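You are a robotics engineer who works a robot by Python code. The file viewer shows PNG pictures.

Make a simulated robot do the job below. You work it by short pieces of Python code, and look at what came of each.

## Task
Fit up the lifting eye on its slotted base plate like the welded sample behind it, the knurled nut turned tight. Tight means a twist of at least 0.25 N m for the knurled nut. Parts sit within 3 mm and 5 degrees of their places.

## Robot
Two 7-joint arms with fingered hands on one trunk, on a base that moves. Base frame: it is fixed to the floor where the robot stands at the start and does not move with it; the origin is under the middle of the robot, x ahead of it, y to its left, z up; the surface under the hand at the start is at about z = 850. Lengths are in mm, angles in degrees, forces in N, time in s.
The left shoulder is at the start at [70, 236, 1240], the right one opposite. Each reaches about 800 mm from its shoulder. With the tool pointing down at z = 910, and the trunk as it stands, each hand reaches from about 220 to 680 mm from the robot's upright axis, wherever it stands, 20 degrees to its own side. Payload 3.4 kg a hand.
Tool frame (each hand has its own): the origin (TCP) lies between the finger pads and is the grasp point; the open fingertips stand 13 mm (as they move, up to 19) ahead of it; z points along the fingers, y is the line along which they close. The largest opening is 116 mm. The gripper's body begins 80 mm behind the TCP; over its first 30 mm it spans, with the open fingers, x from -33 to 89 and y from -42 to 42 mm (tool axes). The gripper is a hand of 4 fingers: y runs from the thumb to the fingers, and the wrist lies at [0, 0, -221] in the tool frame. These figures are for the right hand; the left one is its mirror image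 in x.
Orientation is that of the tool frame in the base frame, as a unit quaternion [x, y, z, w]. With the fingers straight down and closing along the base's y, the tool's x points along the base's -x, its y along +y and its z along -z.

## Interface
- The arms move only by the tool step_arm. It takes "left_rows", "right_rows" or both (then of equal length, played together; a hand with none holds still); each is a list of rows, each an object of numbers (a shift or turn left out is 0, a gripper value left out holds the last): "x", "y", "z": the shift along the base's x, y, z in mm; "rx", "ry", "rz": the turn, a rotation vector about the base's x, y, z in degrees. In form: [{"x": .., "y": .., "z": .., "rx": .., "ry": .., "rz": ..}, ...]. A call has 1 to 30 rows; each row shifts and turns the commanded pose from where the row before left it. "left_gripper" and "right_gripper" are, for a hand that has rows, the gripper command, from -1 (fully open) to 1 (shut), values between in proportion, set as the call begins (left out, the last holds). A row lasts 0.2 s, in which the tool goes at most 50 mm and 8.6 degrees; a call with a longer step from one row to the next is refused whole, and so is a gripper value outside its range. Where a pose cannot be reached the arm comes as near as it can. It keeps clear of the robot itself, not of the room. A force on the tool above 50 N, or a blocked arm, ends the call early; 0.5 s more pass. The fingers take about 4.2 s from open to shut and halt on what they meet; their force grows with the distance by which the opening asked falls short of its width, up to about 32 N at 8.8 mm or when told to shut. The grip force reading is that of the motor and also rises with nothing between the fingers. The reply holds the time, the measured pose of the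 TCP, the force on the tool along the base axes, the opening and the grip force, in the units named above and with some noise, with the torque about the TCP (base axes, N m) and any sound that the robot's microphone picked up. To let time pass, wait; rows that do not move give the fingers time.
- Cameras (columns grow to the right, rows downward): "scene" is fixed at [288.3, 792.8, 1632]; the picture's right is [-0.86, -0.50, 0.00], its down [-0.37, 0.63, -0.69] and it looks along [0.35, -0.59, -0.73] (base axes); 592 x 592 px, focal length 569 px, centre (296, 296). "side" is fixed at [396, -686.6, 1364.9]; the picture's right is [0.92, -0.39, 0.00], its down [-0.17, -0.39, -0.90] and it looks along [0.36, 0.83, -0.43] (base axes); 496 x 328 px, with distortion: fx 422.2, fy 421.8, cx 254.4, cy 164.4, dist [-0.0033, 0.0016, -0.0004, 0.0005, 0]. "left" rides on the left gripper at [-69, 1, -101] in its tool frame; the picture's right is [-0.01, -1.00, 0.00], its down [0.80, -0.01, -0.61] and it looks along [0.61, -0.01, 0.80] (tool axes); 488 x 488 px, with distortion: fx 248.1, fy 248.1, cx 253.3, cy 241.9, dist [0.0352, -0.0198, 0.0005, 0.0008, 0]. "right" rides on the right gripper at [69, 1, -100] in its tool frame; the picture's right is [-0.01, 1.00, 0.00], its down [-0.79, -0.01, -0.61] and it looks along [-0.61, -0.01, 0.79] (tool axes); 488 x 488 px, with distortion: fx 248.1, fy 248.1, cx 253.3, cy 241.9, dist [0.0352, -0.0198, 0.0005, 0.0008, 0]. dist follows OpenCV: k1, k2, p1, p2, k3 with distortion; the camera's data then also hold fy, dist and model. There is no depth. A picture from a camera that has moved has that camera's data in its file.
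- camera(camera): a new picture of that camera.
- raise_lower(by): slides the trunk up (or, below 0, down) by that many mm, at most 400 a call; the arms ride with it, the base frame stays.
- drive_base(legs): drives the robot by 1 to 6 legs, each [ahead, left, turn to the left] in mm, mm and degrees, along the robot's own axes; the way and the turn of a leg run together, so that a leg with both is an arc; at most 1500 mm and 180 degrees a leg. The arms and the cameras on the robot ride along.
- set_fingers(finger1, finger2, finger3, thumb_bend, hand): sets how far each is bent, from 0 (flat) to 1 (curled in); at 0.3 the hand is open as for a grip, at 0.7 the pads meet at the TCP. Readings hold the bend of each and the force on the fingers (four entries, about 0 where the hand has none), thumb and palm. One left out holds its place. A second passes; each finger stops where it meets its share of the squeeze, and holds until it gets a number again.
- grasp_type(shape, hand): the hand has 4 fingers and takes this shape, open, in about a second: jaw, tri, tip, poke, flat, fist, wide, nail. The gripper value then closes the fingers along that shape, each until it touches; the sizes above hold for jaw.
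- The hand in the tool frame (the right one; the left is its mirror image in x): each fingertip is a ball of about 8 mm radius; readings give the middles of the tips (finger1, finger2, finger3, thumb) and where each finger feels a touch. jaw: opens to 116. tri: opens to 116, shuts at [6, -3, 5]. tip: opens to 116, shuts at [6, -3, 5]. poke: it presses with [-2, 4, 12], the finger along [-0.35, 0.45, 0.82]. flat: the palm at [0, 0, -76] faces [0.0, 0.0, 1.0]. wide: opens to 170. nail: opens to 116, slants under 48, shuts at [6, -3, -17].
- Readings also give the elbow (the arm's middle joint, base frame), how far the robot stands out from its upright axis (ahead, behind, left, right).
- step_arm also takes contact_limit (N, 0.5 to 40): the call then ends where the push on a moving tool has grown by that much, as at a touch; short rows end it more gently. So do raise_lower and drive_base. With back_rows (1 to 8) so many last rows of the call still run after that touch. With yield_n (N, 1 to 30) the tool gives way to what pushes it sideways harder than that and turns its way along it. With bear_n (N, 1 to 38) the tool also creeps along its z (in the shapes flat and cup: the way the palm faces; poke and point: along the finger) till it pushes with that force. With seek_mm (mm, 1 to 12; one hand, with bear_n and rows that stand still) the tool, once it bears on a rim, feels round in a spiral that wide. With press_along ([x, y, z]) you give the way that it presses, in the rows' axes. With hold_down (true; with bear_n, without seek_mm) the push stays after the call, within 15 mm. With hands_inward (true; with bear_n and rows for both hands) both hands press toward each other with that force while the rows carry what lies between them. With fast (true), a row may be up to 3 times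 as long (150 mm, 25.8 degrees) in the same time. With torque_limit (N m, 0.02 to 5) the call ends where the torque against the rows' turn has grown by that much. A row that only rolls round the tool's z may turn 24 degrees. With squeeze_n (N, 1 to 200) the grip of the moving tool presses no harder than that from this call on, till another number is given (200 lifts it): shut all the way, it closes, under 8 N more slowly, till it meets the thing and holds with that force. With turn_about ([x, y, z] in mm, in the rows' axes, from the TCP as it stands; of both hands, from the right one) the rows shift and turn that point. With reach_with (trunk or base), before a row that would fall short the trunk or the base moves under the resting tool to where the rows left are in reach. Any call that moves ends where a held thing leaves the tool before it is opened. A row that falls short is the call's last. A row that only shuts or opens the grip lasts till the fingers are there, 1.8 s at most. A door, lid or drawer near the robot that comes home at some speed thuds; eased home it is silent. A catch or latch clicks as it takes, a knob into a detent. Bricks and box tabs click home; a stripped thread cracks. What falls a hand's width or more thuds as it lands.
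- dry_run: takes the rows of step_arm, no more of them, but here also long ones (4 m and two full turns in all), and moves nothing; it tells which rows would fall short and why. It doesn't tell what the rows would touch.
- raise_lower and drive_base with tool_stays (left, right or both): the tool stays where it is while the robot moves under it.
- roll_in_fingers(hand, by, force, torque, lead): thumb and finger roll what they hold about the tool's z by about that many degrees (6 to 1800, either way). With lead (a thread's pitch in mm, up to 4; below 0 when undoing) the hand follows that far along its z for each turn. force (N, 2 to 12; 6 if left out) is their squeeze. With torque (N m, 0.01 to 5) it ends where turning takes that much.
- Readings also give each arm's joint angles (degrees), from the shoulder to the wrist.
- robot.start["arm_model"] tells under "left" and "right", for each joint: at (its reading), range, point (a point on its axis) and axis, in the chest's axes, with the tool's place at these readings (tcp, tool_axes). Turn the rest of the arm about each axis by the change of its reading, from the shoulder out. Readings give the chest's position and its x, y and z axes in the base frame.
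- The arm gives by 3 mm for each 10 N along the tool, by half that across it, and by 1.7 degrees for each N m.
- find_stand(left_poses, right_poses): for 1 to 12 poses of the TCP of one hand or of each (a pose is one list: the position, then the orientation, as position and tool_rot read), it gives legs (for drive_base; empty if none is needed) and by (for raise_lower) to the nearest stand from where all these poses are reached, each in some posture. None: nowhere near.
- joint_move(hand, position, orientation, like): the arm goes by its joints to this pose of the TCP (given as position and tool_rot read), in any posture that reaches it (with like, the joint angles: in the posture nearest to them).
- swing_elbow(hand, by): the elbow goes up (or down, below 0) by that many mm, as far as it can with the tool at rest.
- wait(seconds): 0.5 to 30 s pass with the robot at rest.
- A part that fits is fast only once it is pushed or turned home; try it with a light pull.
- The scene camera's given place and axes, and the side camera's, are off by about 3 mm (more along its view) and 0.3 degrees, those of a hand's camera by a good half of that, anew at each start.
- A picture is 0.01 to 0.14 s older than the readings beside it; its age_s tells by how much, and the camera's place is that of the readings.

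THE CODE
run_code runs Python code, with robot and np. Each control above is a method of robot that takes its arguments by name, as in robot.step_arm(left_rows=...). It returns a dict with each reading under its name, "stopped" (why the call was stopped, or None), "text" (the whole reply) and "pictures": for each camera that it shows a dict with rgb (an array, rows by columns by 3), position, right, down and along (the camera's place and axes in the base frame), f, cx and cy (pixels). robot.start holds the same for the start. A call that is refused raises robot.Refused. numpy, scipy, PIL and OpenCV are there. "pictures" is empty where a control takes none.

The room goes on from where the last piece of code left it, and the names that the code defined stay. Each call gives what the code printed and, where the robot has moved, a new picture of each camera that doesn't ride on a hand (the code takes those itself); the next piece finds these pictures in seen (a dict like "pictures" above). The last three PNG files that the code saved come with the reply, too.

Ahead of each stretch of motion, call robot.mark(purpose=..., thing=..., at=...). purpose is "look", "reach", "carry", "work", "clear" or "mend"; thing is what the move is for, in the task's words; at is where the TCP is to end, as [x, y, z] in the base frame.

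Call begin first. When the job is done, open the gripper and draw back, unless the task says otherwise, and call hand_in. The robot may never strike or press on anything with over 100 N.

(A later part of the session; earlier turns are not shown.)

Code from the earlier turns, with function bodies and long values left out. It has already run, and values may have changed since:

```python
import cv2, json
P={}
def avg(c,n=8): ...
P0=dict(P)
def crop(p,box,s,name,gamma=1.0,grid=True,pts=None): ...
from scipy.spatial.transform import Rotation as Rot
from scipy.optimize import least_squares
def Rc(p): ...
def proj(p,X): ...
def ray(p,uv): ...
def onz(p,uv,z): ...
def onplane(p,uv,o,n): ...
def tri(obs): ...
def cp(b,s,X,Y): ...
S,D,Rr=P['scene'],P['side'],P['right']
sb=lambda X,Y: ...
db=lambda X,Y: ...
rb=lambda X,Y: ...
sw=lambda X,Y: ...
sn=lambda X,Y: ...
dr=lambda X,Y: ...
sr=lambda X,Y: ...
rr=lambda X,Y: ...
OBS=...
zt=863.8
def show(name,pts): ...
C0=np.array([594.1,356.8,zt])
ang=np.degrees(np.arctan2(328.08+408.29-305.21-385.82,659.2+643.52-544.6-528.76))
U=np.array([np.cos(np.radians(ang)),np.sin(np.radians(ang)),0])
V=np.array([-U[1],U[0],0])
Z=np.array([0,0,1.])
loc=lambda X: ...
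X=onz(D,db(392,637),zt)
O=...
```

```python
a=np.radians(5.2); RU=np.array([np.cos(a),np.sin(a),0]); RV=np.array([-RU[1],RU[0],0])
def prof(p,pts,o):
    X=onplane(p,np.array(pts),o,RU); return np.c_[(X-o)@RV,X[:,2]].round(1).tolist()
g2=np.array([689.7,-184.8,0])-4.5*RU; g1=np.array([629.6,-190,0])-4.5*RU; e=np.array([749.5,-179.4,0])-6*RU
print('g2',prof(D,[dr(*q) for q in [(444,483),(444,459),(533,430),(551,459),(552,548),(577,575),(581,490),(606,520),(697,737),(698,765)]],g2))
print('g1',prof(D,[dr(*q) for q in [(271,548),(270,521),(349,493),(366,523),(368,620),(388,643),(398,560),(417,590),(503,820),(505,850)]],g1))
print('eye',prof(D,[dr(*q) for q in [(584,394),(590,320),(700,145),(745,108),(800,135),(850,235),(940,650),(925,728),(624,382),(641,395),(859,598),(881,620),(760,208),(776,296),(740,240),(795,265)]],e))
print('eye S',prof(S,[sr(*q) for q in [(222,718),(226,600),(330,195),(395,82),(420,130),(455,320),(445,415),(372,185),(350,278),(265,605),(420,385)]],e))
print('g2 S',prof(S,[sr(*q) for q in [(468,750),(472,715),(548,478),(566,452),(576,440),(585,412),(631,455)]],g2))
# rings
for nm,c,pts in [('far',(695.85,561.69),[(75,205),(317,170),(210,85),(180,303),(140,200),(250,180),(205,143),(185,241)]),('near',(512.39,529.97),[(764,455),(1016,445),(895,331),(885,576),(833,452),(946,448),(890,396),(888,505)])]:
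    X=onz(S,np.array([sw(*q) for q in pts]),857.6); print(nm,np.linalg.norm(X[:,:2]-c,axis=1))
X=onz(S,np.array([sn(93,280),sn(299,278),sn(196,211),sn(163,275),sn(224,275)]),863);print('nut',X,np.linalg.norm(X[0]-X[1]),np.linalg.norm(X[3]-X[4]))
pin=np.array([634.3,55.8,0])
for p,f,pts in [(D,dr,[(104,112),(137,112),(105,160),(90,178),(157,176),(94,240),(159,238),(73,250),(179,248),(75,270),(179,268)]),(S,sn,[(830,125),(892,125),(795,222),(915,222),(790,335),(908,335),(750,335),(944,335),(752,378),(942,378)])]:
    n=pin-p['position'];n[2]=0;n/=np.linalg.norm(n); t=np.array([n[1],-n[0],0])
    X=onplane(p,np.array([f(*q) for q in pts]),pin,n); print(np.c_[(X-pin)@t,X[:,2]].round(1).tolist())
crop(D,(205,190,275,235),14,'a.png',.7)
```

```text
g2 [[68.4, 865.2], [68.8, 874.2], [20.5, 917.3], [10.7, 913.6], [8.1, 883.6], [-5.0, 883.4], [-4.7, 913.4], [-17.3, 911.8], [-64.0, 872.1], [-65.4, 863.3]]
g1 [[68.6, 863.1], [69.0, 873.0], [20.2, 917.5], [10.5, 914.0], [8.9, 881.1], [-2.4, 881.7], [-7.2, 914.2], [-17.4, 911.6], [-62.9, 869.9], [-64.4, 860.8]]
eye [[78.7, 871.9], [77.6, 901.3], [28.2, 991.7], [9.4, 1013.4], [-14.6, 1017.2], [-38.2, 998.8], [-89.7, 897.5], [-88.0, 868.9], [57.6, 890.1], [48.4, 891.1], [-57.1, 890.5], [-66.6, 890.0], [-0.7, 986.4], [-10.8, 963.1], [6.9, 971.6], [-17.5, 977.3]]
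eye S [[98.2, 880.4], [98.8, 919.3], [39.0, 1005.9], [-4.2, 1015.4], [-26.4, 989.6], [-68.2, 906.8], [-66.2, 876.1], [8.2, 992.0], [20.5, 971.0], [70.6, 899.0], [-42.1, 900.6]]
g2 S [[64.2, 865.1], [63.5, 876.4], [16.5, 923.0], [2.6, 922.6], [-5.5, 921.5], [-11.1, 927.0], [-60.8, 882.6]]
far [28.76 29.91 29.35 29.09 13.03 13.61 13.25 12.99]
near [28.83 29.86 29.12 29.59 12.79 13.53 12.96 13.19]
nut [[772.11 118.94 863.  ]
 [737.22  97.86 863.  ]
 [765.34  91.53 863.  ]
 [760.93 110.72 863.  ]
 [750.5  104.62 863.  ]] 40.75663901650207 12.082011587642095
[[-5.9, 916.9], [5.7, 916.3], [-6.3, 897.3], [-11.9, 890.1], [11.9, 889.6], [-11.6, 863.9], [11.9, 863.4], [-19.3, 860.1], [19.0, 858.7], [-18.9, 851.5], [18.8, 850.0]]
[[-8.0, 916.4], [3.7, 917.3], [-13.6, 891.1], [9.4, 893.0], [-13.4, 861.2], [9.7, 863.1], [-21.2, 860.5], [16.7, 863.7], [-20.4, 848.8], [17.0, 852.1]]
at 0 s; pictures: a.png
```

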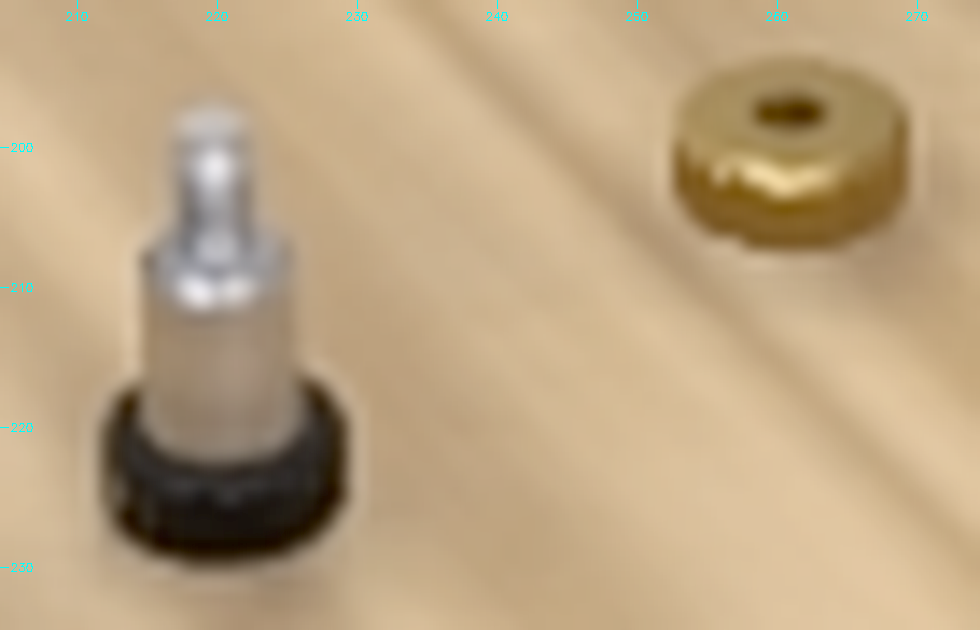

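```python
print('edge',onz(Rr,np.array([[5,145],[244,120],[480,94]]),850),onz(S,np.array([[258,590],[459,162],[0,470],[238,110]]),850))
print('legs floor',onz(Rr,np.array([[152,106],[381,80]]),0))
L=P['left']
for z in [200,300]: print('base',z,onz(L,np.array([[370,118],[308,190],[432,140]]),z), onz(S,np.array([[492,541],[520,461]]),z),onz(L,np.array([[342,143],[409,143]]),z))
AM=robot.start['arm_model']
def fk(h,q,full=False):
    m=AM[h]; R=np.eye(3); t=np.zeros(3); pts=[]
    for i in range(7):
        ax=np.array(m['axis'][i]);ax/=np.linalg.norm(ax); p=np.array(m['point'][i])
        pts.append(R@p+t)
        Ri=Rot.from_rotvec(ax*np.radians(q[i]-m['at'][i])).as_matrix()
        t=t+R@(p-Ri@p); R=R@Ri
    T=np.array(m['tool_axes']).T
    return (R@np.array(m['tcp'])+t, R@T, np.array(pts))
def frame(z,x):
    z=np.array(z,float);z/=np.linalg.norm(z);x=np.array(x,float);x=x-z*(x@z);x/=np.linalg.norm(x);return np.array([x,np.cross(z,x),z]).T
def quat(R): return Rot.from_matrix(R).as_quat().tolist()
def ik(h,pos,R,stand,q0=None,n=12,seed=0):
    x,y,hd,zc=stand; Rz=Rot.from_euler('z',hd,degrees=True).as_matrix()
    p=Rz.T@(np.array(pos)-[x,y,zc]); Rl=Rz.T@R; rg=np.array(AM[h]['range']); mid=rg.mean(1); half=(rg[:,1]-rg[:,0])/2
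    rs=np.random.RandomState(seed); out=[]
    def f(q):
        a,b,_=fk(h,q); return np.r_[a-p,200*Rot.from_matrix(b@Rl.T).as_rotvec(),2*((q-mid)/half)**3]
    for i in range(n if q0 is None else 1):
        s=least_squares(f,np.clip(q0,rg[:,0]+.1,rg[:,1]-.1) if q0 is not None else mid+half*rs.uniform(-.7,.7,7),bounds=(rg[:,0],rg[:,1]),max_nfev=60)
        out.append((s.cost,np.linalg.norm(s.fun[:6]),s.x,Rz@fk(h,s.x)[2][3]+[x,y,zc]))
    out.sort(key=lambda a:a[0]); return out
dn=-Z
poses=[[629,-190,905]+quat(frame(dn,RV)),[750,-180,985]+quat(frame(dn,RV)),[651,368,905]+quat(frame(dn,V)),[594,357,1060]+quat(frame(dn,-U)),[754,107,865]+quat(frame(dn,-U)),list(C0-25*V+110*Z)+quat(frame(V,Z))]
print(robot.find_stand(right_poses=[[float(v) for v in p] for p in poses],left_poses=[[float(v) for v in list(C0+25*V+110*Z)+quat(frame(-V,-Z))]])['text'])
crop(D,(60,120,260,328),5,'a.png',.7)
crop(S,(330,210,592,592),3,'b.png',.8)
```

```text
edge [[ 524.04 -355.9   850.  ]
 [ 489.27   48.94  850.  ]
 [ 458.84  405.56  850.  ]] [[ 443.6   622.85  850.  ]
 [ 545.5  -432.19  850.  ]
 [ 858.86  677.18  850.  ]
 [1151.66 -369.29  850.  ]]
legs floor [[ 596.73 -399.43    0.  ]
 [ 510.98  614.57    0.  ]]
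base 200 [[ 211.7    24.38  200.  ]
 [ -70.4   206.36  200.  ]
 [ 136.54 -231.84  200.  ]] [[ 136.29   97.25  200.  ]
 [ 134.52 -150.09  200.  ]] [[ 124.93  104.97  200.  ]
 [ 125.34 -149.62  200.  ]]
base 300 [[ 230.92   67.28  300.  ]
 [ -22.73  230.91  300.  ]
 [ 163.34 -163.1   300.  ]] [[146.9  145.82 300.  ]
 [145.26 -84.24 300.  ]] [[152.9  139.74 300.  ]
 [153.27 -89.17 300.  ]]
legs: [[300.0, 300.0, 0.0]]
by: 0.0
at 0 s; pictures: scene, side, a.png, b.png
```

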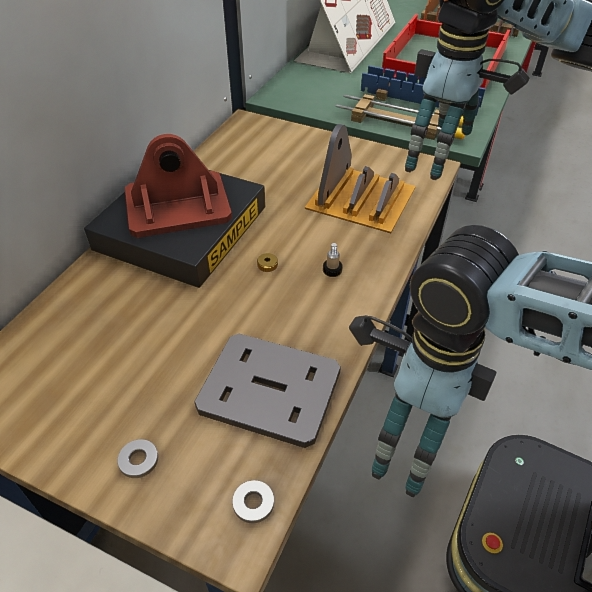

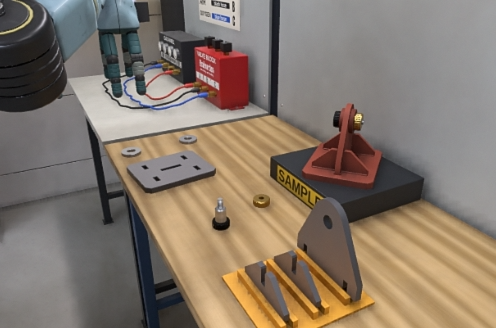

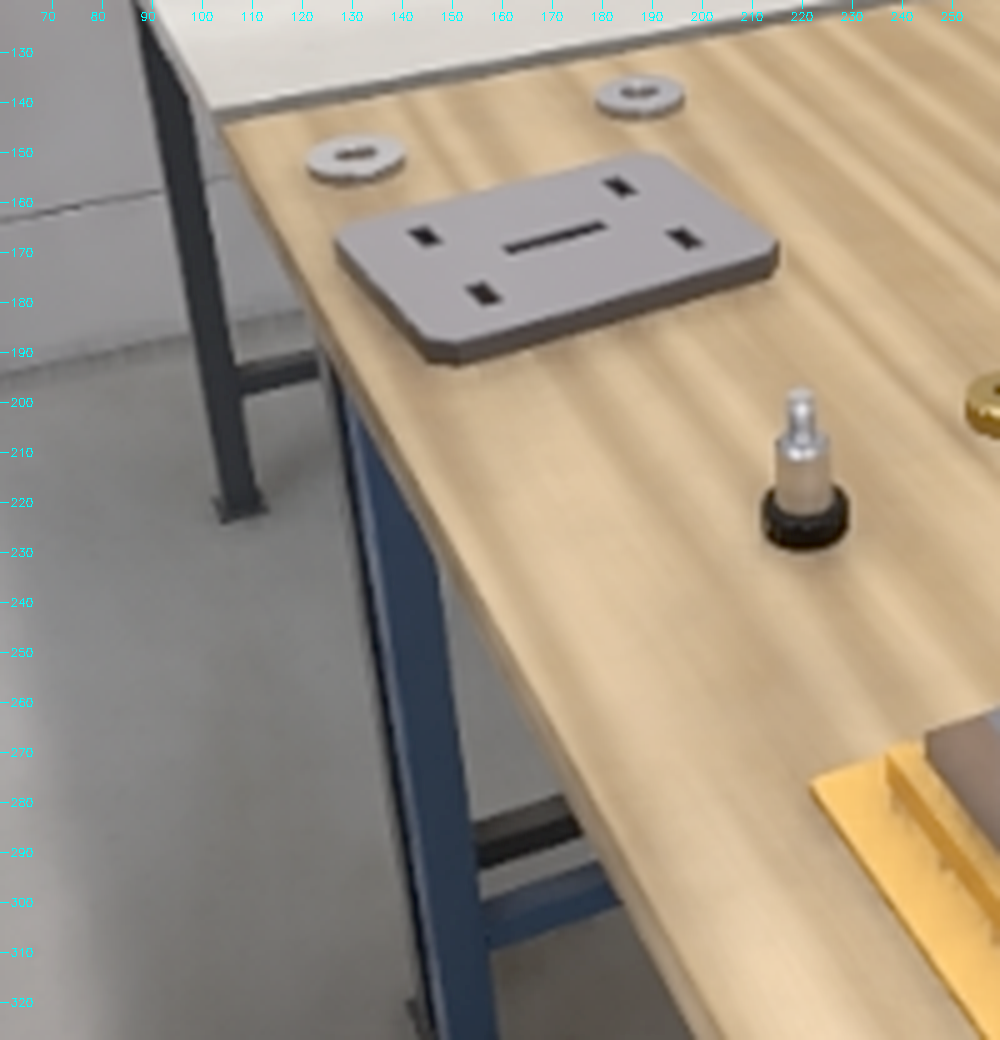

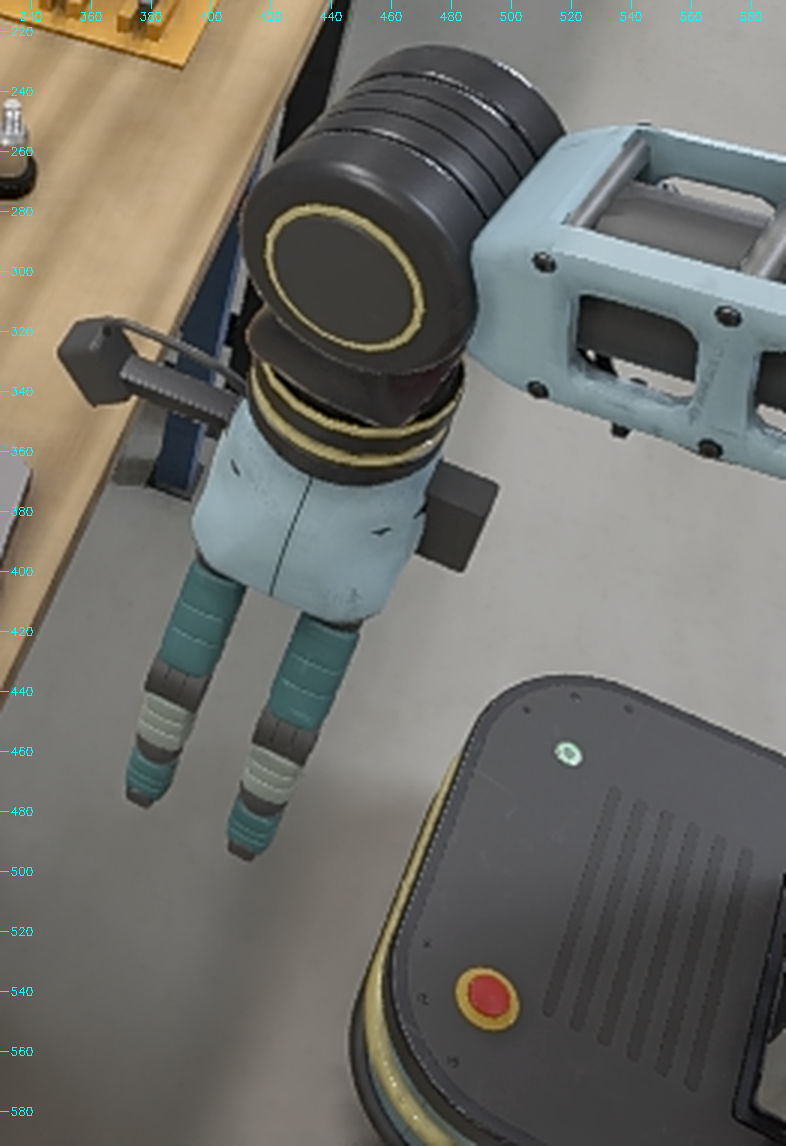

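```python
import time
H=C0+110*Z
t25=np.radians(25); HO=np.array([560,560,1090.]); hz=V*np.cos(t25)-Z*np.sin(t25)
KP=[('right','g1 +',[629,-190,905],frame(dn,RV)),('right','g1 -',[629,-190,905],frame(dn,-RV)),
('right','eye +',[750,-180,1030],frame(dn,RV)),('right','eye -',[750,-180,1030],frame(dn,-RV)),
('right','gfar +',[651,368,905],frame(dn,V)),('right','gfar -',[651,368,905],frame(dn,-V)),
('right','gnear +',[537,345,905],frame(dn,V)),('right','gnear -',[537,345,905],frame(dn,-V)),
('right','eyep',[594,357,1060],frame(dn,-U)),
('right','ringfar',[696,562,863],frame(dn,-U)),('right','ringnear',[512,530,863],frame(dn,-U)),
('right','pin',[634,56,880],frame(dn,-U)),('right','nut',[754,107,865],frame(dn,-U)),
('right','ho',HO,frame(hz,-U)),('left','ho',HO+40*hz,frame(-hz,-Z)),
('right','horiz',H-25*V,frame(V,Z)),('left','horiz',H+25*V,frame(-V,-Z))]
for st in [(240,340,18,1240)]:
    print(st); t0=time.time()
    for h,n,p,R in KP:
        o=ik(h,p,R,st,n=4)[0]; print(h,n,round(o[1],1),o[2].round(0),o[3].round(0))
    print(time.time()-t0)
```

```text
(240, 340, 18, 1240)
right g1 + 0.0 [ 96.  22. 112.  97.  87.  65.  75.] [ 648.   86. 1254.]
right g1 - 0.0 [ 24. 118. -76.  97. -60.  43. -17.] [ 421. -119. 1338.]
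right eye + 0.0 [107.  19. 102.  77.  70.  77. 101.] [ 642.   99. 1308.]
right eye - 0.0 [ 11. 112. -37.  77. -62.  72. -14.] [ 464. -111. 1330.]
right gfar + 0.0 [ 77.  37. -97. 110.  75. -80.  82.] [ 639.   69. 1185.]
right gfar - 0.0 [  81.   37. -101.  110. -102.   77.   83.] [ 643.   72. 1199.]
right gnear + 0.0 [  75.   39. -102.  132.   67.  -83.  103.] [ 635.   61. 1176.]
right gnear - 0.0 [  80.   38. -106.  132. -111.   80.  104.] [ 639.   65. 1191.]
right eyep 27.5 [ 61.  35. -54. 125. -99. 115. 172.] [ 625.   71. 1138.]
right ringfar 0.0 [  72.  -10.  -93.   45. -103.   78.  154.] [ 592.  284. 1156.]
right ringnear 0.1 [  34.   -5.  -69.   91. -149.  107.  172.] [ 514.  232. 1022.]
right pin 0.0 [  20.  103.  -56.  129. -104.   55.  132.] [ 464. -124. 1279.]
right nut 0.0 [  53.   74.  -75.  102. -104.   72.  126.] [ 537.  -83. 1185.]
right ho 0.0 [ 106.   34. -116.  124. -128.    5. -139.] [ 642.   82. 1293.]
left ho 0.0 [ 49.  64. -87.  93.  15.  82. 139.] [ 265.  840. 1148.]
right horiz 0.0 [ 37.  75. -84. 111.   4.  49. 130.] [ 517.  -90. 1162.]
left horiz 0.0 [  4.  20. -32. 101. 107. -63.   4.] [251. 672. 981.]
3.225017786026001
at 0 s; pictures: none, as the robot has not moved
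```

```python
from scipy.interpolate import BSpline
def state(n=4):
    rs=[robot.camera(camera='side') for i in range(n)]; o=dict(rs[-1])
    for h in ['left','right']:
        for k in ['position','wrist_force','ft_torque','fingertips','gripper_width','finger forces']: o[h+'_'+k]=np.mean([r[h+'_'+k] for r in rs],0)
        o[h+'_R']=Rot.from_quat([r[h+'_tool_rot'] for r in rs]).mean().as_matrix()
    return o
def pose(h,r=None):
    if r is None: r=state()
    return np.array(r[h+'_position'],float), r.get(h+'_R',Rot.from_quat(r[h+'_tool_rot']).as_matrix())
def curve(ctrl,m=300):
    c=np.array(ctrl,float);k=min(2,len(c)-1); t=np.r_[[0]*k,np.linspace(0,1,len(c)-k+1),[1]*k]
    X=BSpline(t,c,k)(np.linspace(0,1,m)); s=np.r_[0,np.cumsum(np.linalg.norm(np.diff(X,axis=0),axis=1))]; return X,s
def ease(n,a=.25):
    t=(np.arange(n)+.5)/n; v=np.minimum(1,np.minimum(t,1-t)/a); return np.r_[0,np.cumsum(v)/v.sum()]
def row(d,rv=(0,0,0)): return dict(zip(['x','y','z','rx','ry','rz'],[round(float(v),3) for v in list(d)+list(rv)]))
def mkrows(p0,R0,ctrl,R1=None,n=None,v=42,w=7.5,rw=(0,1)):
    X,s=curve([p0]+[np.array(c,float) for c in ctrl]); rv=np.zeros(3) if R1 is None else Rot.from_matrix(R1@R0.T).as_rotvec(degrees=True)
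    if n is None: n=max(2,int(np.ceil(max(s[-1]/v,np.linalg.norm(rv)/w/(rw[1]-rw[0]))/.75)))
    u=ease(n); Q=np.array([np.interp(u*s[-1],s,X[:,i]) for i in range(3)]).T; ur=np.clip((u-rw[0])/(rw[1]-rw[0]),0,1)
    return [row(Q[i+1]-Q[i],rv*(ur[i+1]-ur[i])) for i in range(n)]
def gv(w): return float(1-2*w/116)
def rep(r,hs=('right',)):
    print('t',r['time_s'],'stopped',r['stopped'],{k:r[k] for k in r if 'sound' in k})
    for h in hs:
        print(' ',h,*[f"{k[len(h)+1:]}={np.array(r[k]).round(3).tolist() if not isinstance(r[k],(str,dict)) and 'touch' not in k else r[k]}" for k in r if k.startswith(h+'_') and k[len(h)+1:] not in('shape','R')])
def snap(h,n=5):
    rs=[robot.camera(camera=h) for i in range(n)]; ps=[r['pictures'][h] for r in rs]
    p=dict(ps[-1]); p['rgb']=np.clip(np.mean([q['rgb'].astype(float) for q in ps],0)+.5,0,255).astype(np.uint8)
    for k in ['position','right','down','along']: p[k]=np.mean([q[k] for q in ps],0)
    p['tp']=np.mean([r[h+'_position'] for r in rs],0); p['tR']=Rot.from_quat([r[h+'_tool_rot'] for r in rs]).mean().as_matrix(); p['hand']=h
    p['tips']=np.mean([r[h+'_fingertips'] for r in rs],0)
    return p
rs=[robot.camera(camera='side') for i in range(6)]
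print([r['right_position'] for r in rs],[r['right_tool_rot'] for r in rs],[r['robot x, y, heading'] for r in rs],[r['right_wrist_force'] for r in rs],[r['right_ft_torque'] for r in rs])
print(onz(D,np.array([[230,108],[105,97],[70,77]]),860))
p,R=pose('right')
rows=mkrows(p,R,[[600,-150,1130],[625,-190,1020]],frame(dn,RV))
print(len(rows),robot.dry_run(right_rows=rows)['text'])
```

```text
Traceback (most recent call last):
  File "code10", line 36, in <module>
    print([r['right_position'] for r in rs],[r['right_tool_rot'] for r in rs],[r['robot x, y, heading'] for r in rs],[r['right_wrist_force'] for r in rs],[r['right_ft_torque'] for r in rs])
           ~^^^^^^^^^^^^^^^^^^
KeyError: 'right_position'
at 0 s; pictures: none, as the robot has not moved
```

```python
print({k:v for k,v in rs[0].items() if k!='pictures'})
rs=[robot.camera(camera='right') for i in range(4)]
print({k:v for k,v in rs[0].items() if k!='pictures'}); print([r['pictures']['right']['position'] for r in rs],[r['pictures']['right']['along'].tolist() for r in rs])
LAST=robot.start
def pose(h,r=None):
    r=r or LAST
    return np.array(r[h+'_position'],float), Rot.from_quat(r[h+'_tool_rot']).as_matrix()
p,R=pose('right')
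rows=mkrows(p,R,[[600,-150,1130],[625,-190,1020]],frame(dn,RV))
d=robot.dry_run(right_rows=rows); print(len(rows),d.keys(),d['text'])
```

```text
{'stopped': None, 'text': 'taken', 'taken': ''}
{'stopped': None, 'text': 'taken', 'taken': ''}
[array([ 402.4,   64.6, 1286.8]), array([ 402.4,   64.6, 1286.8]), array([ 402.4,   64.6, 1286.8]), array([ 402.4,   64.6, 1286.8])] [[0.6058, -0.0065, -0.7956], [0.6058, -0.0065, -0.7956], [0.6058, -0.0065, -0.7956], [0.6058, -0.0065, -0.7956]]
16 dict_keys(['stopped', 'text', 'every row is in reach', 'right fingertips at the last pose, as now bent (base frame)', 'pictures']) every row is in reach
right fingertips at the last pose, as now bent (base frame): [[688.0, -167.0, 1015.0], [692.0, -204.0, 1015.0], [560.0, -216.0, 1015.0], [557.0, -178.0, 1015.0]]
at 0 s; pictures: scene, side
```

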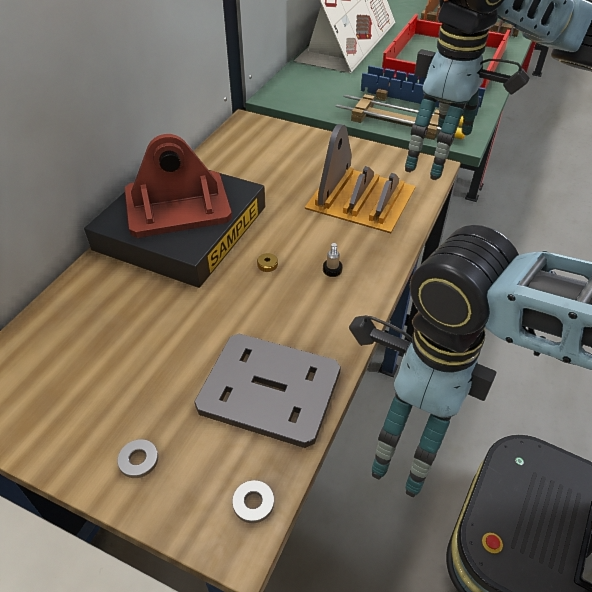

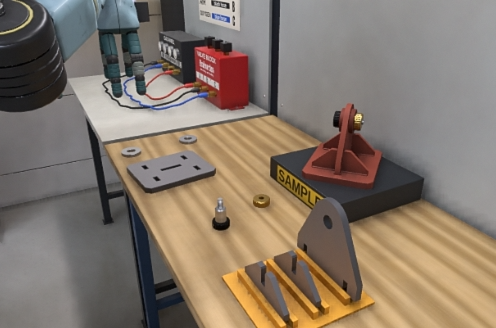

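```python
MOUNT={}
for h,pc in [('right',P0['right']),('left',P0['left'])]:
    tp,tR=pose(h,robot.start); MOUNT[h]=(tR.T@(pc['position']-tp), tR.T@Rc(pc).T); print(h,MOUNT[h][0],MOUNT[h][1].round(4).tolist())
def snap(h,n=5):
    p=avg(h,n); p['hand']=h; p['rp'],p['rR']=pose(h); p['tips']=np.array(LAST[h+'_fingertips']); SN.append(p); return p
SN=[]
def do(fn,hs=('right',),quiet=False,**k):
    global LAST
    r=getattr(robot,fn)(**k); LAST=r
    if not quiet:
        for l in r['text'].split('\n'):
            if (l.startswith('left_') and 'left' not in hs) or (l.startswith('right_') and 'right' not in hs) or l.startswith(('chest axes','stands out','trunk travel')) : continue
            print(l)
    return r
print(onz(D,np.array([[230,108],[105,97],[70,77]]),860))
robot.mark(purpose='reach',thing='first gusset of the lifting eye',at=[629,-190,905])
r=do('step_arm',right_rows=rows,right_gripper=gv(44))
A1=snap('right'); crop(A1,(0,0,488,488),2,'a.png')
```

```text
right [ 68.     0.74 -99.57] [[-0.0137, -0.7943, -0.6074], [0.9999, -0.0126, -0.0061], [-0.0028, -0.6074, 0.7944]]
left [ -68.3    -0.74 -101.14] [[-0.0073, 0.796, 0.6052], [-1.0, -0.0056, -0.0048], [-0.0004, -0.6052, 0.7961]]
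[[ 928.42  796.    860.  ]
 [ 497.49 1144.1   860.  ]
 [ 372.81 1575.93  860.  ]]
time_s: 4.4
right_position: [623.3, -191.0, 1020.0]
right_tool_rot: [0.673, 0.739, 0.001, 0.001]
right_wrist_force: [0.1, -1.0, 0.0]
right_ft_torque: [0.02, 0.0, 0.0]
right_gripper_width: 43.3
right_finger_force: 0.0
right_shape: jaw
right_bend: [0.55, 0.55, 0.55, 0.55]
right_finger forces: [0.0, 0.0, 0.1, 0.0, 0.0, 0.1]
right_fingertips: [[19.9, 30.7, 5.4], [-18.8, 30.0, 5.3], [-19.7, -30.2, 5.2], [18.9, -29.6, 5.2]]
right_joint angles: [88.3, 20.1, -85.1, 47.0, 85.8, -91.8, 21.5]
right_elbow: [337.7, -303.4, 1237.5]
right joints allow a turn about the tool's z of: [150.0, -190.0]
robot x, y, heading: [3.3, -1.6, -0.1]
chest position: [2.8, 0.8, 1239.7]
at 4 s; pictures: scene, side, a.png
```

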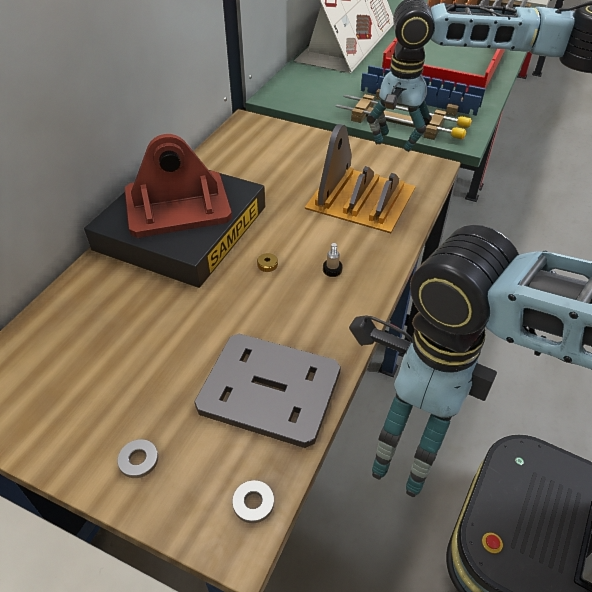

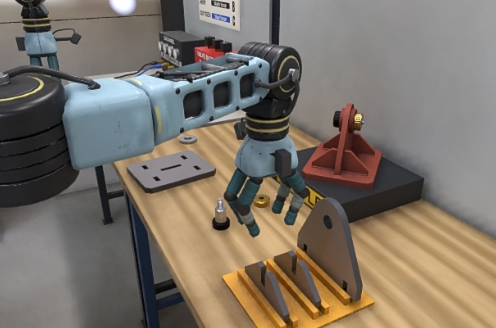

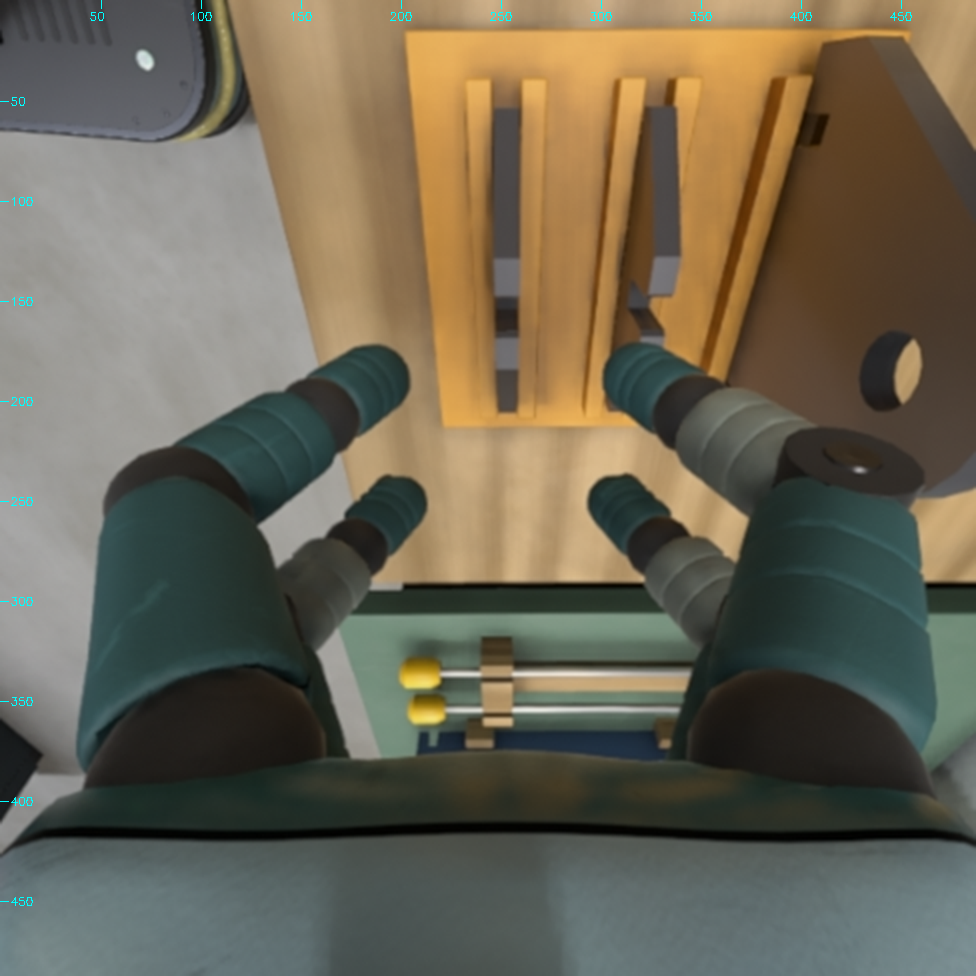

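```python
S1=avg('scene',6); D1=avg('side',6)
def toolof(p):
    o,M=MOUNT[p['hand']]; R=Rc(p).T@M.T; return p['position']-R@o,R
tp,tR=toolof(A1); print(tp,A1['rp'],Rot.from_matrix(tR@A1['rR'].T).as_rotvec(degrees=True))
for uv in [(52,250),(125,250),(461,238),(389,232),(426,227),(189,187),(317,187)]:
    print(uv,tR.T@(onplane(A1,uv,tp+19*tR[:,0],tR[:,0])-tp))
tips=[proj(A1,tp+tR@t) for t in A1['tips']]
crop(A1,(195,5,365,225),5,'a.png',.8,pts=tips)
crop(A1,(340,5,488,255),4,'b.png',.7)
crop(D1,(210,125,330,245),8,'c.png',.8,pts=[proj(D1,tp+tR@t) for t in A1['tips']])
```

```text
[ 623.67 -189.37 1021.28] [ 623.3 -191.  1020. ] [0.04 0.15 0.13]
(52, 250) [ 19.   -62.92 -38.32]
(125, 250) [ 19.   -39.97 -38.81]
(461, 238) [ 19.    66.81 -34.76]
(389, 232) [ 19.    45.75 -30.94]
(426, 227) [ 19.    59.34 -28.28]
(189, 187) [ 19.   -29.18   6.65]
(317, 187) [19.   29.1   4.72]
at 4 s; pictures: a.png, b.png, c.png
```

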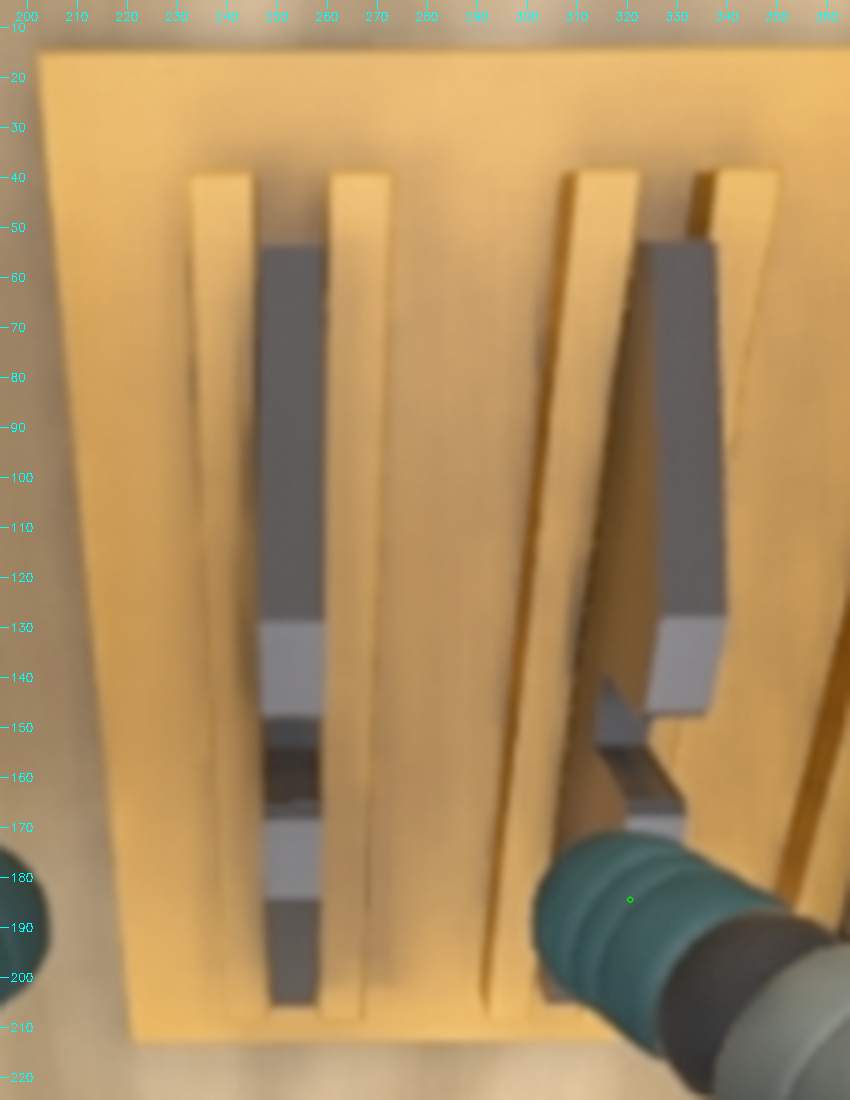

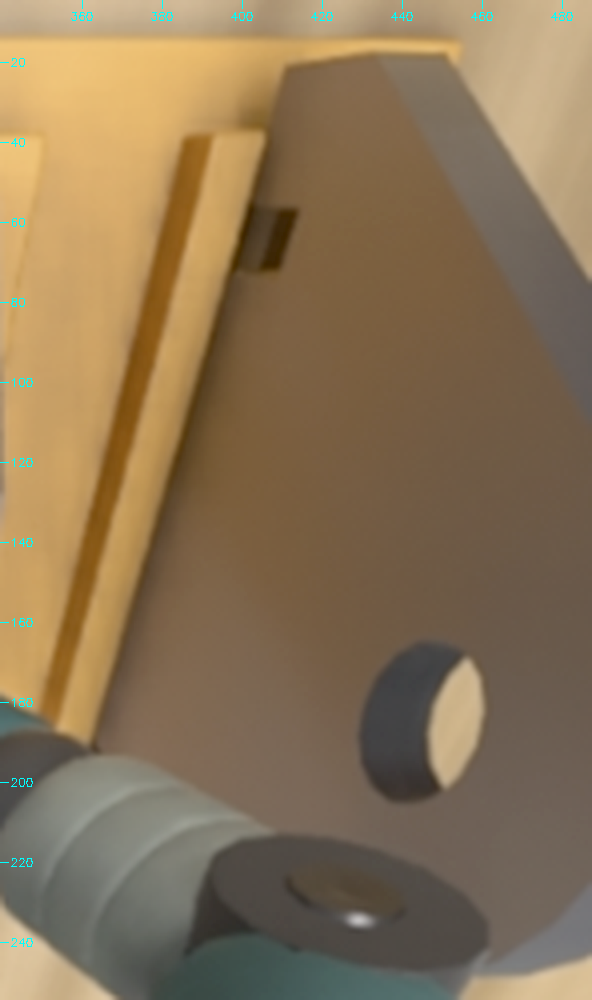

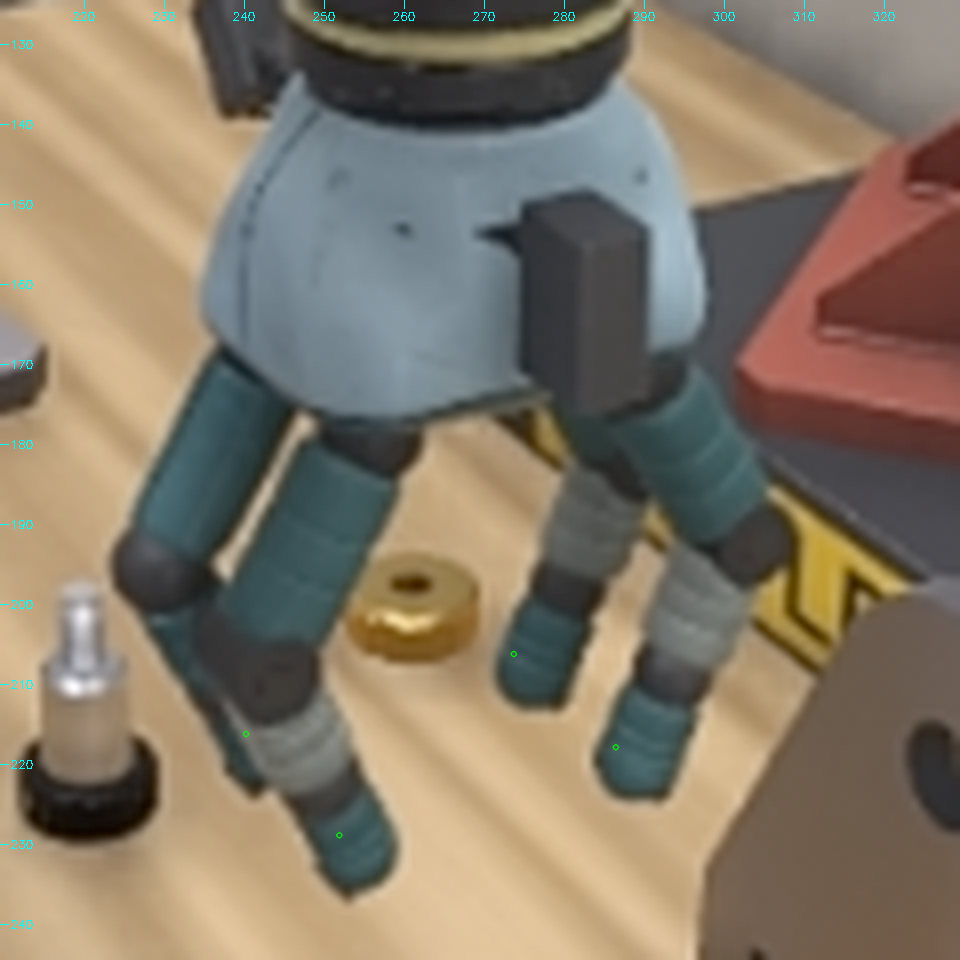

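```python
r=do('drive_base',hs=('left','right'),legs=[[289,301,18]],tool_stays='right')
A2=snap('right'); crop(A2,(0,0,488,488),2,'a.png'); print(toolof(A2))
```

```text
time_s: 13.2
left_position: [418.9, 870.4, 1091.1]
left_tool_rot: [-0.156, 0.988, -0.001, 0.0]
left_wrist_force: [0.5, 0.5, 0.3]
left_ft_torque: [0.03, -0.04, -0.01]
left_gripper_width: 116.2
left_finger_force: 0.0
left_shape: jaw
left_bend: [0.3, 0.3, 0.3, 0.3]
left_finger forces: [0.1, 0.1, 0.0, 0.0, 0.0, 0.0]
left_fingertips: [[-19.1, 65.7, 4.3], [19.2, 66.1, 5.0], [18.8, -66.2, 6.1], [-19.1, -66.6, 5.1]]
left_joint angles: [25.2, 122.9, -29.7, 118.4, -63.7, 76.1, -80.3]
left_elbow: [126.6, 805.0, 1374.5]
right_position: [623.3, -193.5, 1020.6]
right_tool_rot: [0.675, 0.738, -0.002, 0.001]
right_wrist_force: [-0.7, -0.7, 0.5]
right_ft_torque: [0.01, -0.03, 0.03]
right_gripper_width: 43.3
right_finger_force: 0.0
right_shape: jaw
right_bend: [0.55, 0.55, 0.55, 0.55]
right_finger forces: [0.0, 0.0, 0.0, 0.1, 0.1, 0.1]
right_fingertips: [[19.9, 30.7, 5.4], [-18.8, 30.0, 5.3], [-19.7, -30.2, 5.2], [18.9, -29.6, 5.2]]
right_joint angles: [81.5, 125.4, -86.2, 101.4, 93.9, -85.9, -11.3]
right_elbow: [323.6, -131.1, 1264.1]
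robot x, y, heading: [238.8, 341.2, 17.7]
chest position: [240.4, 341.1, 1240.3]
(array([ 622.12, -191.44, 1020.17]), array([[-0.09,  1.  , -0.  ],
       [ 1.  ,  0.09, -0.  ],
       [-0.  , -0.  , -1.  ]]))
at 13 s; pictures: scene, side, a.png
```

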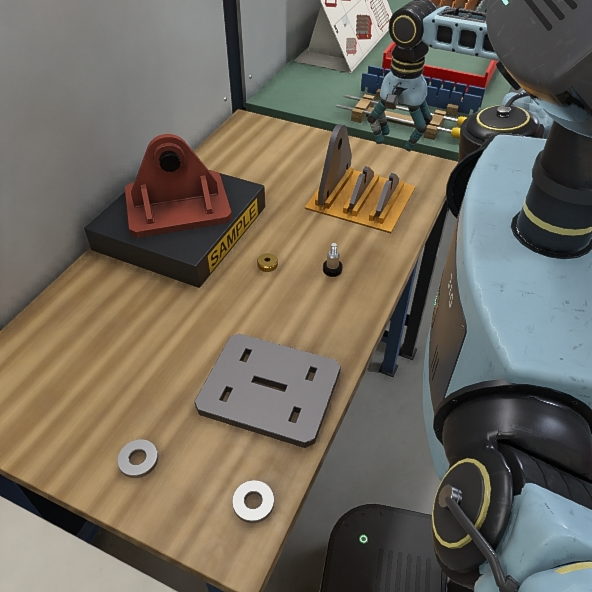

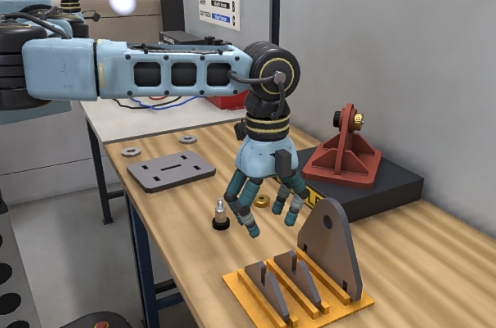

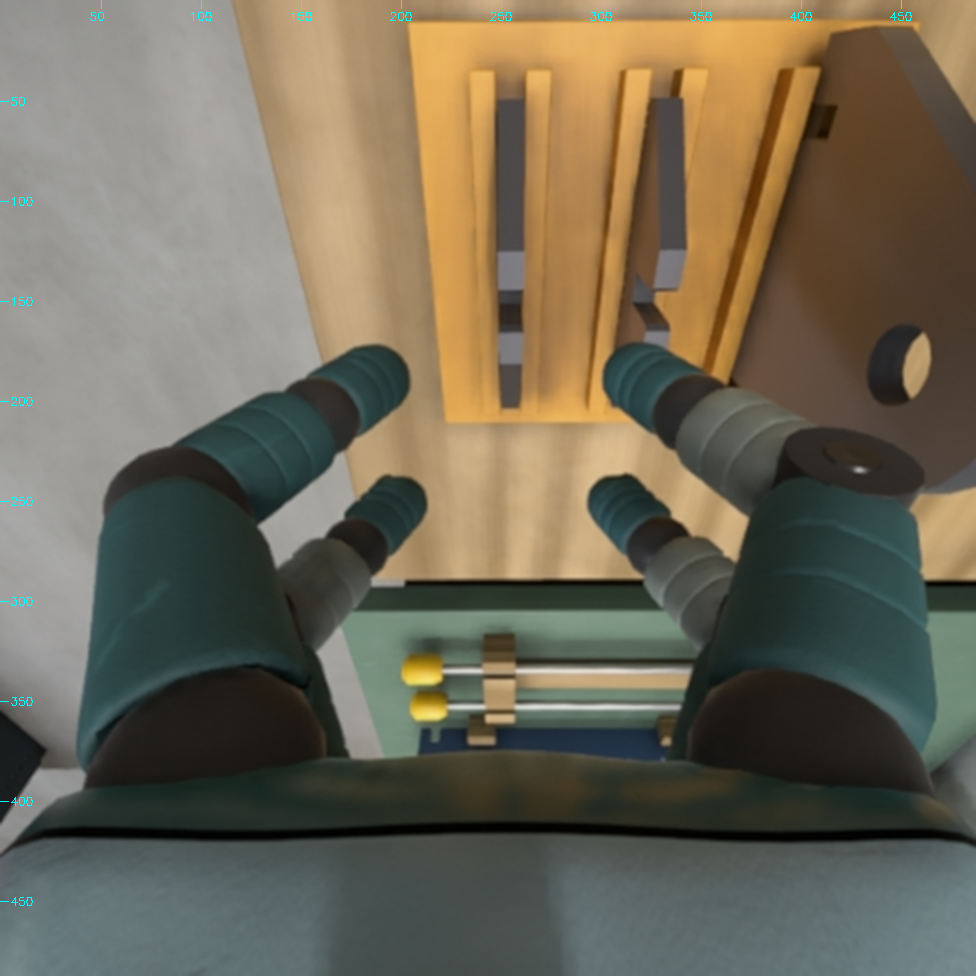

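```python
from scipy.ndimage import map_coordinates
P0['right']['hand']='right';P0['right']['rp'],P0['right']['rR']=pose('right',robot.start)
P0['left']['hand']='left';P0['left']['rp'],P0['left']['rR']=pose('left',robot.start)
def remount(h,pr=True):
    L=[P0[h]]+[p for p in SN if p['hand']==h]
    o=np.array([p['rR'].T@(p['position']-p['rp']) for p in L]); Ms=Rot.from_matrix([p['rR'].T@Rc(p).T for p in L])
    nom=np.array([69,1,-100.] if h=='right' else [-69,1,-101.])
    MOUNT[h]=(np.clip((o.sum(0)+4*nom)/(len(o)+4),nom-.5,nom+.5),Ms.mean().as_matrix())
    if pr: print(o,MOUNT[h][0],(Ms*Ms.mean().inv()).as_rotvec(degrees=True))
remount('right')
def adj(p,e):
    q=dict(p); R=Rc(p); q['position']=p['position']+R.T@np.array(e[:3]); R2=Rot.from_rotvec(e[3:6],degrees=True).as_matrix().T@R
    q['right'],q['down'],q['along']=R2; return q
def seg(a,b,n=6,m=.12): 
    a=np.array(a,float);b=np.array(b,float); t=np.linspace(m,1-m,n)[:,None]; d=(b-a)/np.linalg.norm(b-a); return np.c_[a+(b-a)*t,np.tile(d,(n,1))]
def arc(c,e1,e2,r,a0=0,a1=360,n=24):
    t=np.radians(np.linspace(a0,a1,n,endpoint=(a1-a0)<360))[:,None]; return np.c_[np.array(c)+r*(np.cos(t)*e1+np.sin(t)*e2),-np.sin(t)*e1+np.cos(t)*e2]
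def measure(p,E,rad):
    uv=proj(p,E[:,:3]); t=proj(p,E[:,:3]+.1*E[:,3:])-uv; t/=np.linalg.norm(t,axis=1)[:,None]; nn=np.c_[-t[:,1],t[:,0]]
    s=np.arange(-rad-1,rad+1.01,.25); im=p['rgb'].astype(float); pr=0
    for o in (-.6,0,.6):
        Q=uv[:,None]+s[None,:,None]*nn[:,None]+o*t[:,None]
        pr=pr+np.stack([map_coordinates(im[...,c],[Q[...,1],Q[...,0]],order=1,mode='nearest') for c in range(3)],-1)/3
    g=np.linalg.norm(pr[:,6:]-pr[:,:-6],axis=2); s=s[3:-3]
    k=np.argmax(g*np.exp(-.5*(s/rad)**2),1); off=np.zeros(len(uv)); w=np.zeros(len(uv))
    for i,kk in enumerate(k):
        while 0<kk<len(s)-1 and max(g[i,kk-1],g[i,kk+1])>g[i,kk]: kk+=1 if g[i,kk+1]>g[i,kk-1] else -1
        lo,hi=max(0,kk-4),min(len(s),kk+5); gg=np.clip(g[i,lo:hi]-.6*g[i,kk],0,None)+1e-9; off[i]=(gg*s[lo:hi]).sum()/gg.sum()
        w[i]=min(1,g[i,kk]/20)*(0<kk<len(s)-1)*(2<uv[i,0]<im.shape[1]-3)*(2<uv[i,1]<im.shape[0]-3)*(g[i,kk]>6)
    if 'mask' in p: w*=map_coordinates(p['mask'].astype(float),[uv[:,1],uv[:,0]],order=0,mode='nearest')<.5
    return uv+off[:,None]*nn,nn,w
def fit(model,par,sig,rads=(3,2,1.5),pr=True,px=.4):
    ks=[k for k in par if k in sig]; sz=[np.size(par[k]) for k in ks]; x0=np.concatenate([np.ravel(par[k]) for k in ks]).astype(float)
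    sg=np.concatenate([np.broadcast_to(sig[k],(n,)) for k,n in zip(ks,sz)])
    def un(x):
        d=dict(par);i=0
        for k,n in zip(ks,sz): d[k]=x[i] if np.ndim(par[k])==0 else x[i:i+n]; i+=n
        return d
    y=np.zeros(len(x0))
    for rad in rads:
        ms=[measure(p,E,rad*p.get('rs',1)) for p,E in model(un(x0+y*sg))]
        f=lambda y:np.concatenate([((proj(p,E[:,:3])-m[0])*m[1]).sum(1)*m[2]/px for (p,E),m in zip(model(un(x0+y*sg)),ms)]+[y])
        s=least_squares(f,y,loss='cauchy',f_scale=2.,diff_step=None,max_nfev=25); y=s.x
    sd=np.sqrt(np.diag(np.linalg.pinv(s.jac.T@s.jac)))*sg; out=un(x0+y*sg); so=un(sd)
    if pr:
        print('median res px',np.median(abs(s.fun[:-len(y)]))*px)
        for k in ks: print(' ',k,np.round(out[k],2),'+-',np.round(so[k],2))
    return out
def over(p,E,box,s,name,gamma=.8):
    a=proj(p,E[:,:3]-E[:,3:]*.8);b=proj(p,E[:,:3]+E[:,3:]*.8); crop(p,box,s,name,gamma,pts=[np.array(z) for z in zip(a,b)])
ab=lambda X,Y:cp((195,5),5,X,Y); eb=lambda X,Y:cp((340,5),4,X,Y)
for k,o in {'g1 flat L':[(A1,ab(258,622)),(D,dr(349,493))],'g1 sh L':[(A1,ab(260,246)),(D,dr(270,521))],'g1 sh R':[(A1,ab(271,1005)),(D,dr(503,820))],'g1 flat R':[(A1,ab(264,899)),(D,dr(417,590))],
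 'g2 flat L':[(A1,ab(661,617)),(D,dr(533,430))],'g2 sh L':[(A1,ab(651,241)),(D,dr(444,459))],'rack':[(A1,ab(39,54)),(D,dr(132,580))],
 'eye sh':[(A1,eb(378,53)),(D,dr(590,320))],'eye low':[(A1,eb(285,66)),(D,dr(584,394))],'eye slot':[(A1,eb(299,209)),(D,dr(624,382))],'eye hole':[(A1,eb(422,720)),(D,dr(767,252))]}.items(): print(k,*tri(o))
```

```text
[[  68.      0.74  -99.57]
 [  69.49    1.37 -100.91]
 [  70.09   -0.39  -99.19]] [ 69.08   0.82 -99.95] [[-0.1  -0.03  0.16]
 [ 0.05  0.02  0.03]
 [ 0.05  0.01 -0.19]]
g1 flat L [ 619.94 -169.99  917.96] [array([3.8, 2. ]), array([-1.9,  0.2])]
g1 sh L [ 615.38 -125.06  876.61] [array([2.3, 1.5]), array([-1.1,  0. ])]
g1 sh R [ 626.27 -258.18  876.03] [array([1.3, 0.6]), array([-1. ,  0.2])]
g1 flat R [ 622.16 -214.1   917.78] [array([1.4, 0.7]), array([-0.9,  0.2])]
g2 flat L [ 680.83 -164.43  916.64] [array([3.2, 1.4]), array([-1.4,  0.5])]
g2 sh L [ 675.77 -119.38  876.52] [array([2., 1.]), array([-0.9,  0.2])]
rack [ 578.19 -104.08  850.82] [array([2.5, 1.9]), array([-1.2, -0.2])]
eye sh [740.15 -94.39 894.36] [array([1.8, 0.5]), array([-0.5,  0.3])]
eye low [738.9  -94.54 865.63] [array([2. , 0.6]), array([-0.7,  0.3])]
eye slot [ 741.38 -116.15  884.43] [array([1.1, 0.3]), array([-0.4,  0.2])]
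eye hole [ 747.11 -180.3   970.45] [array([0.7, 0.2]), array([-0.2,  0.2])]
at 13 s; pictures: none, as the robot has not moved
```

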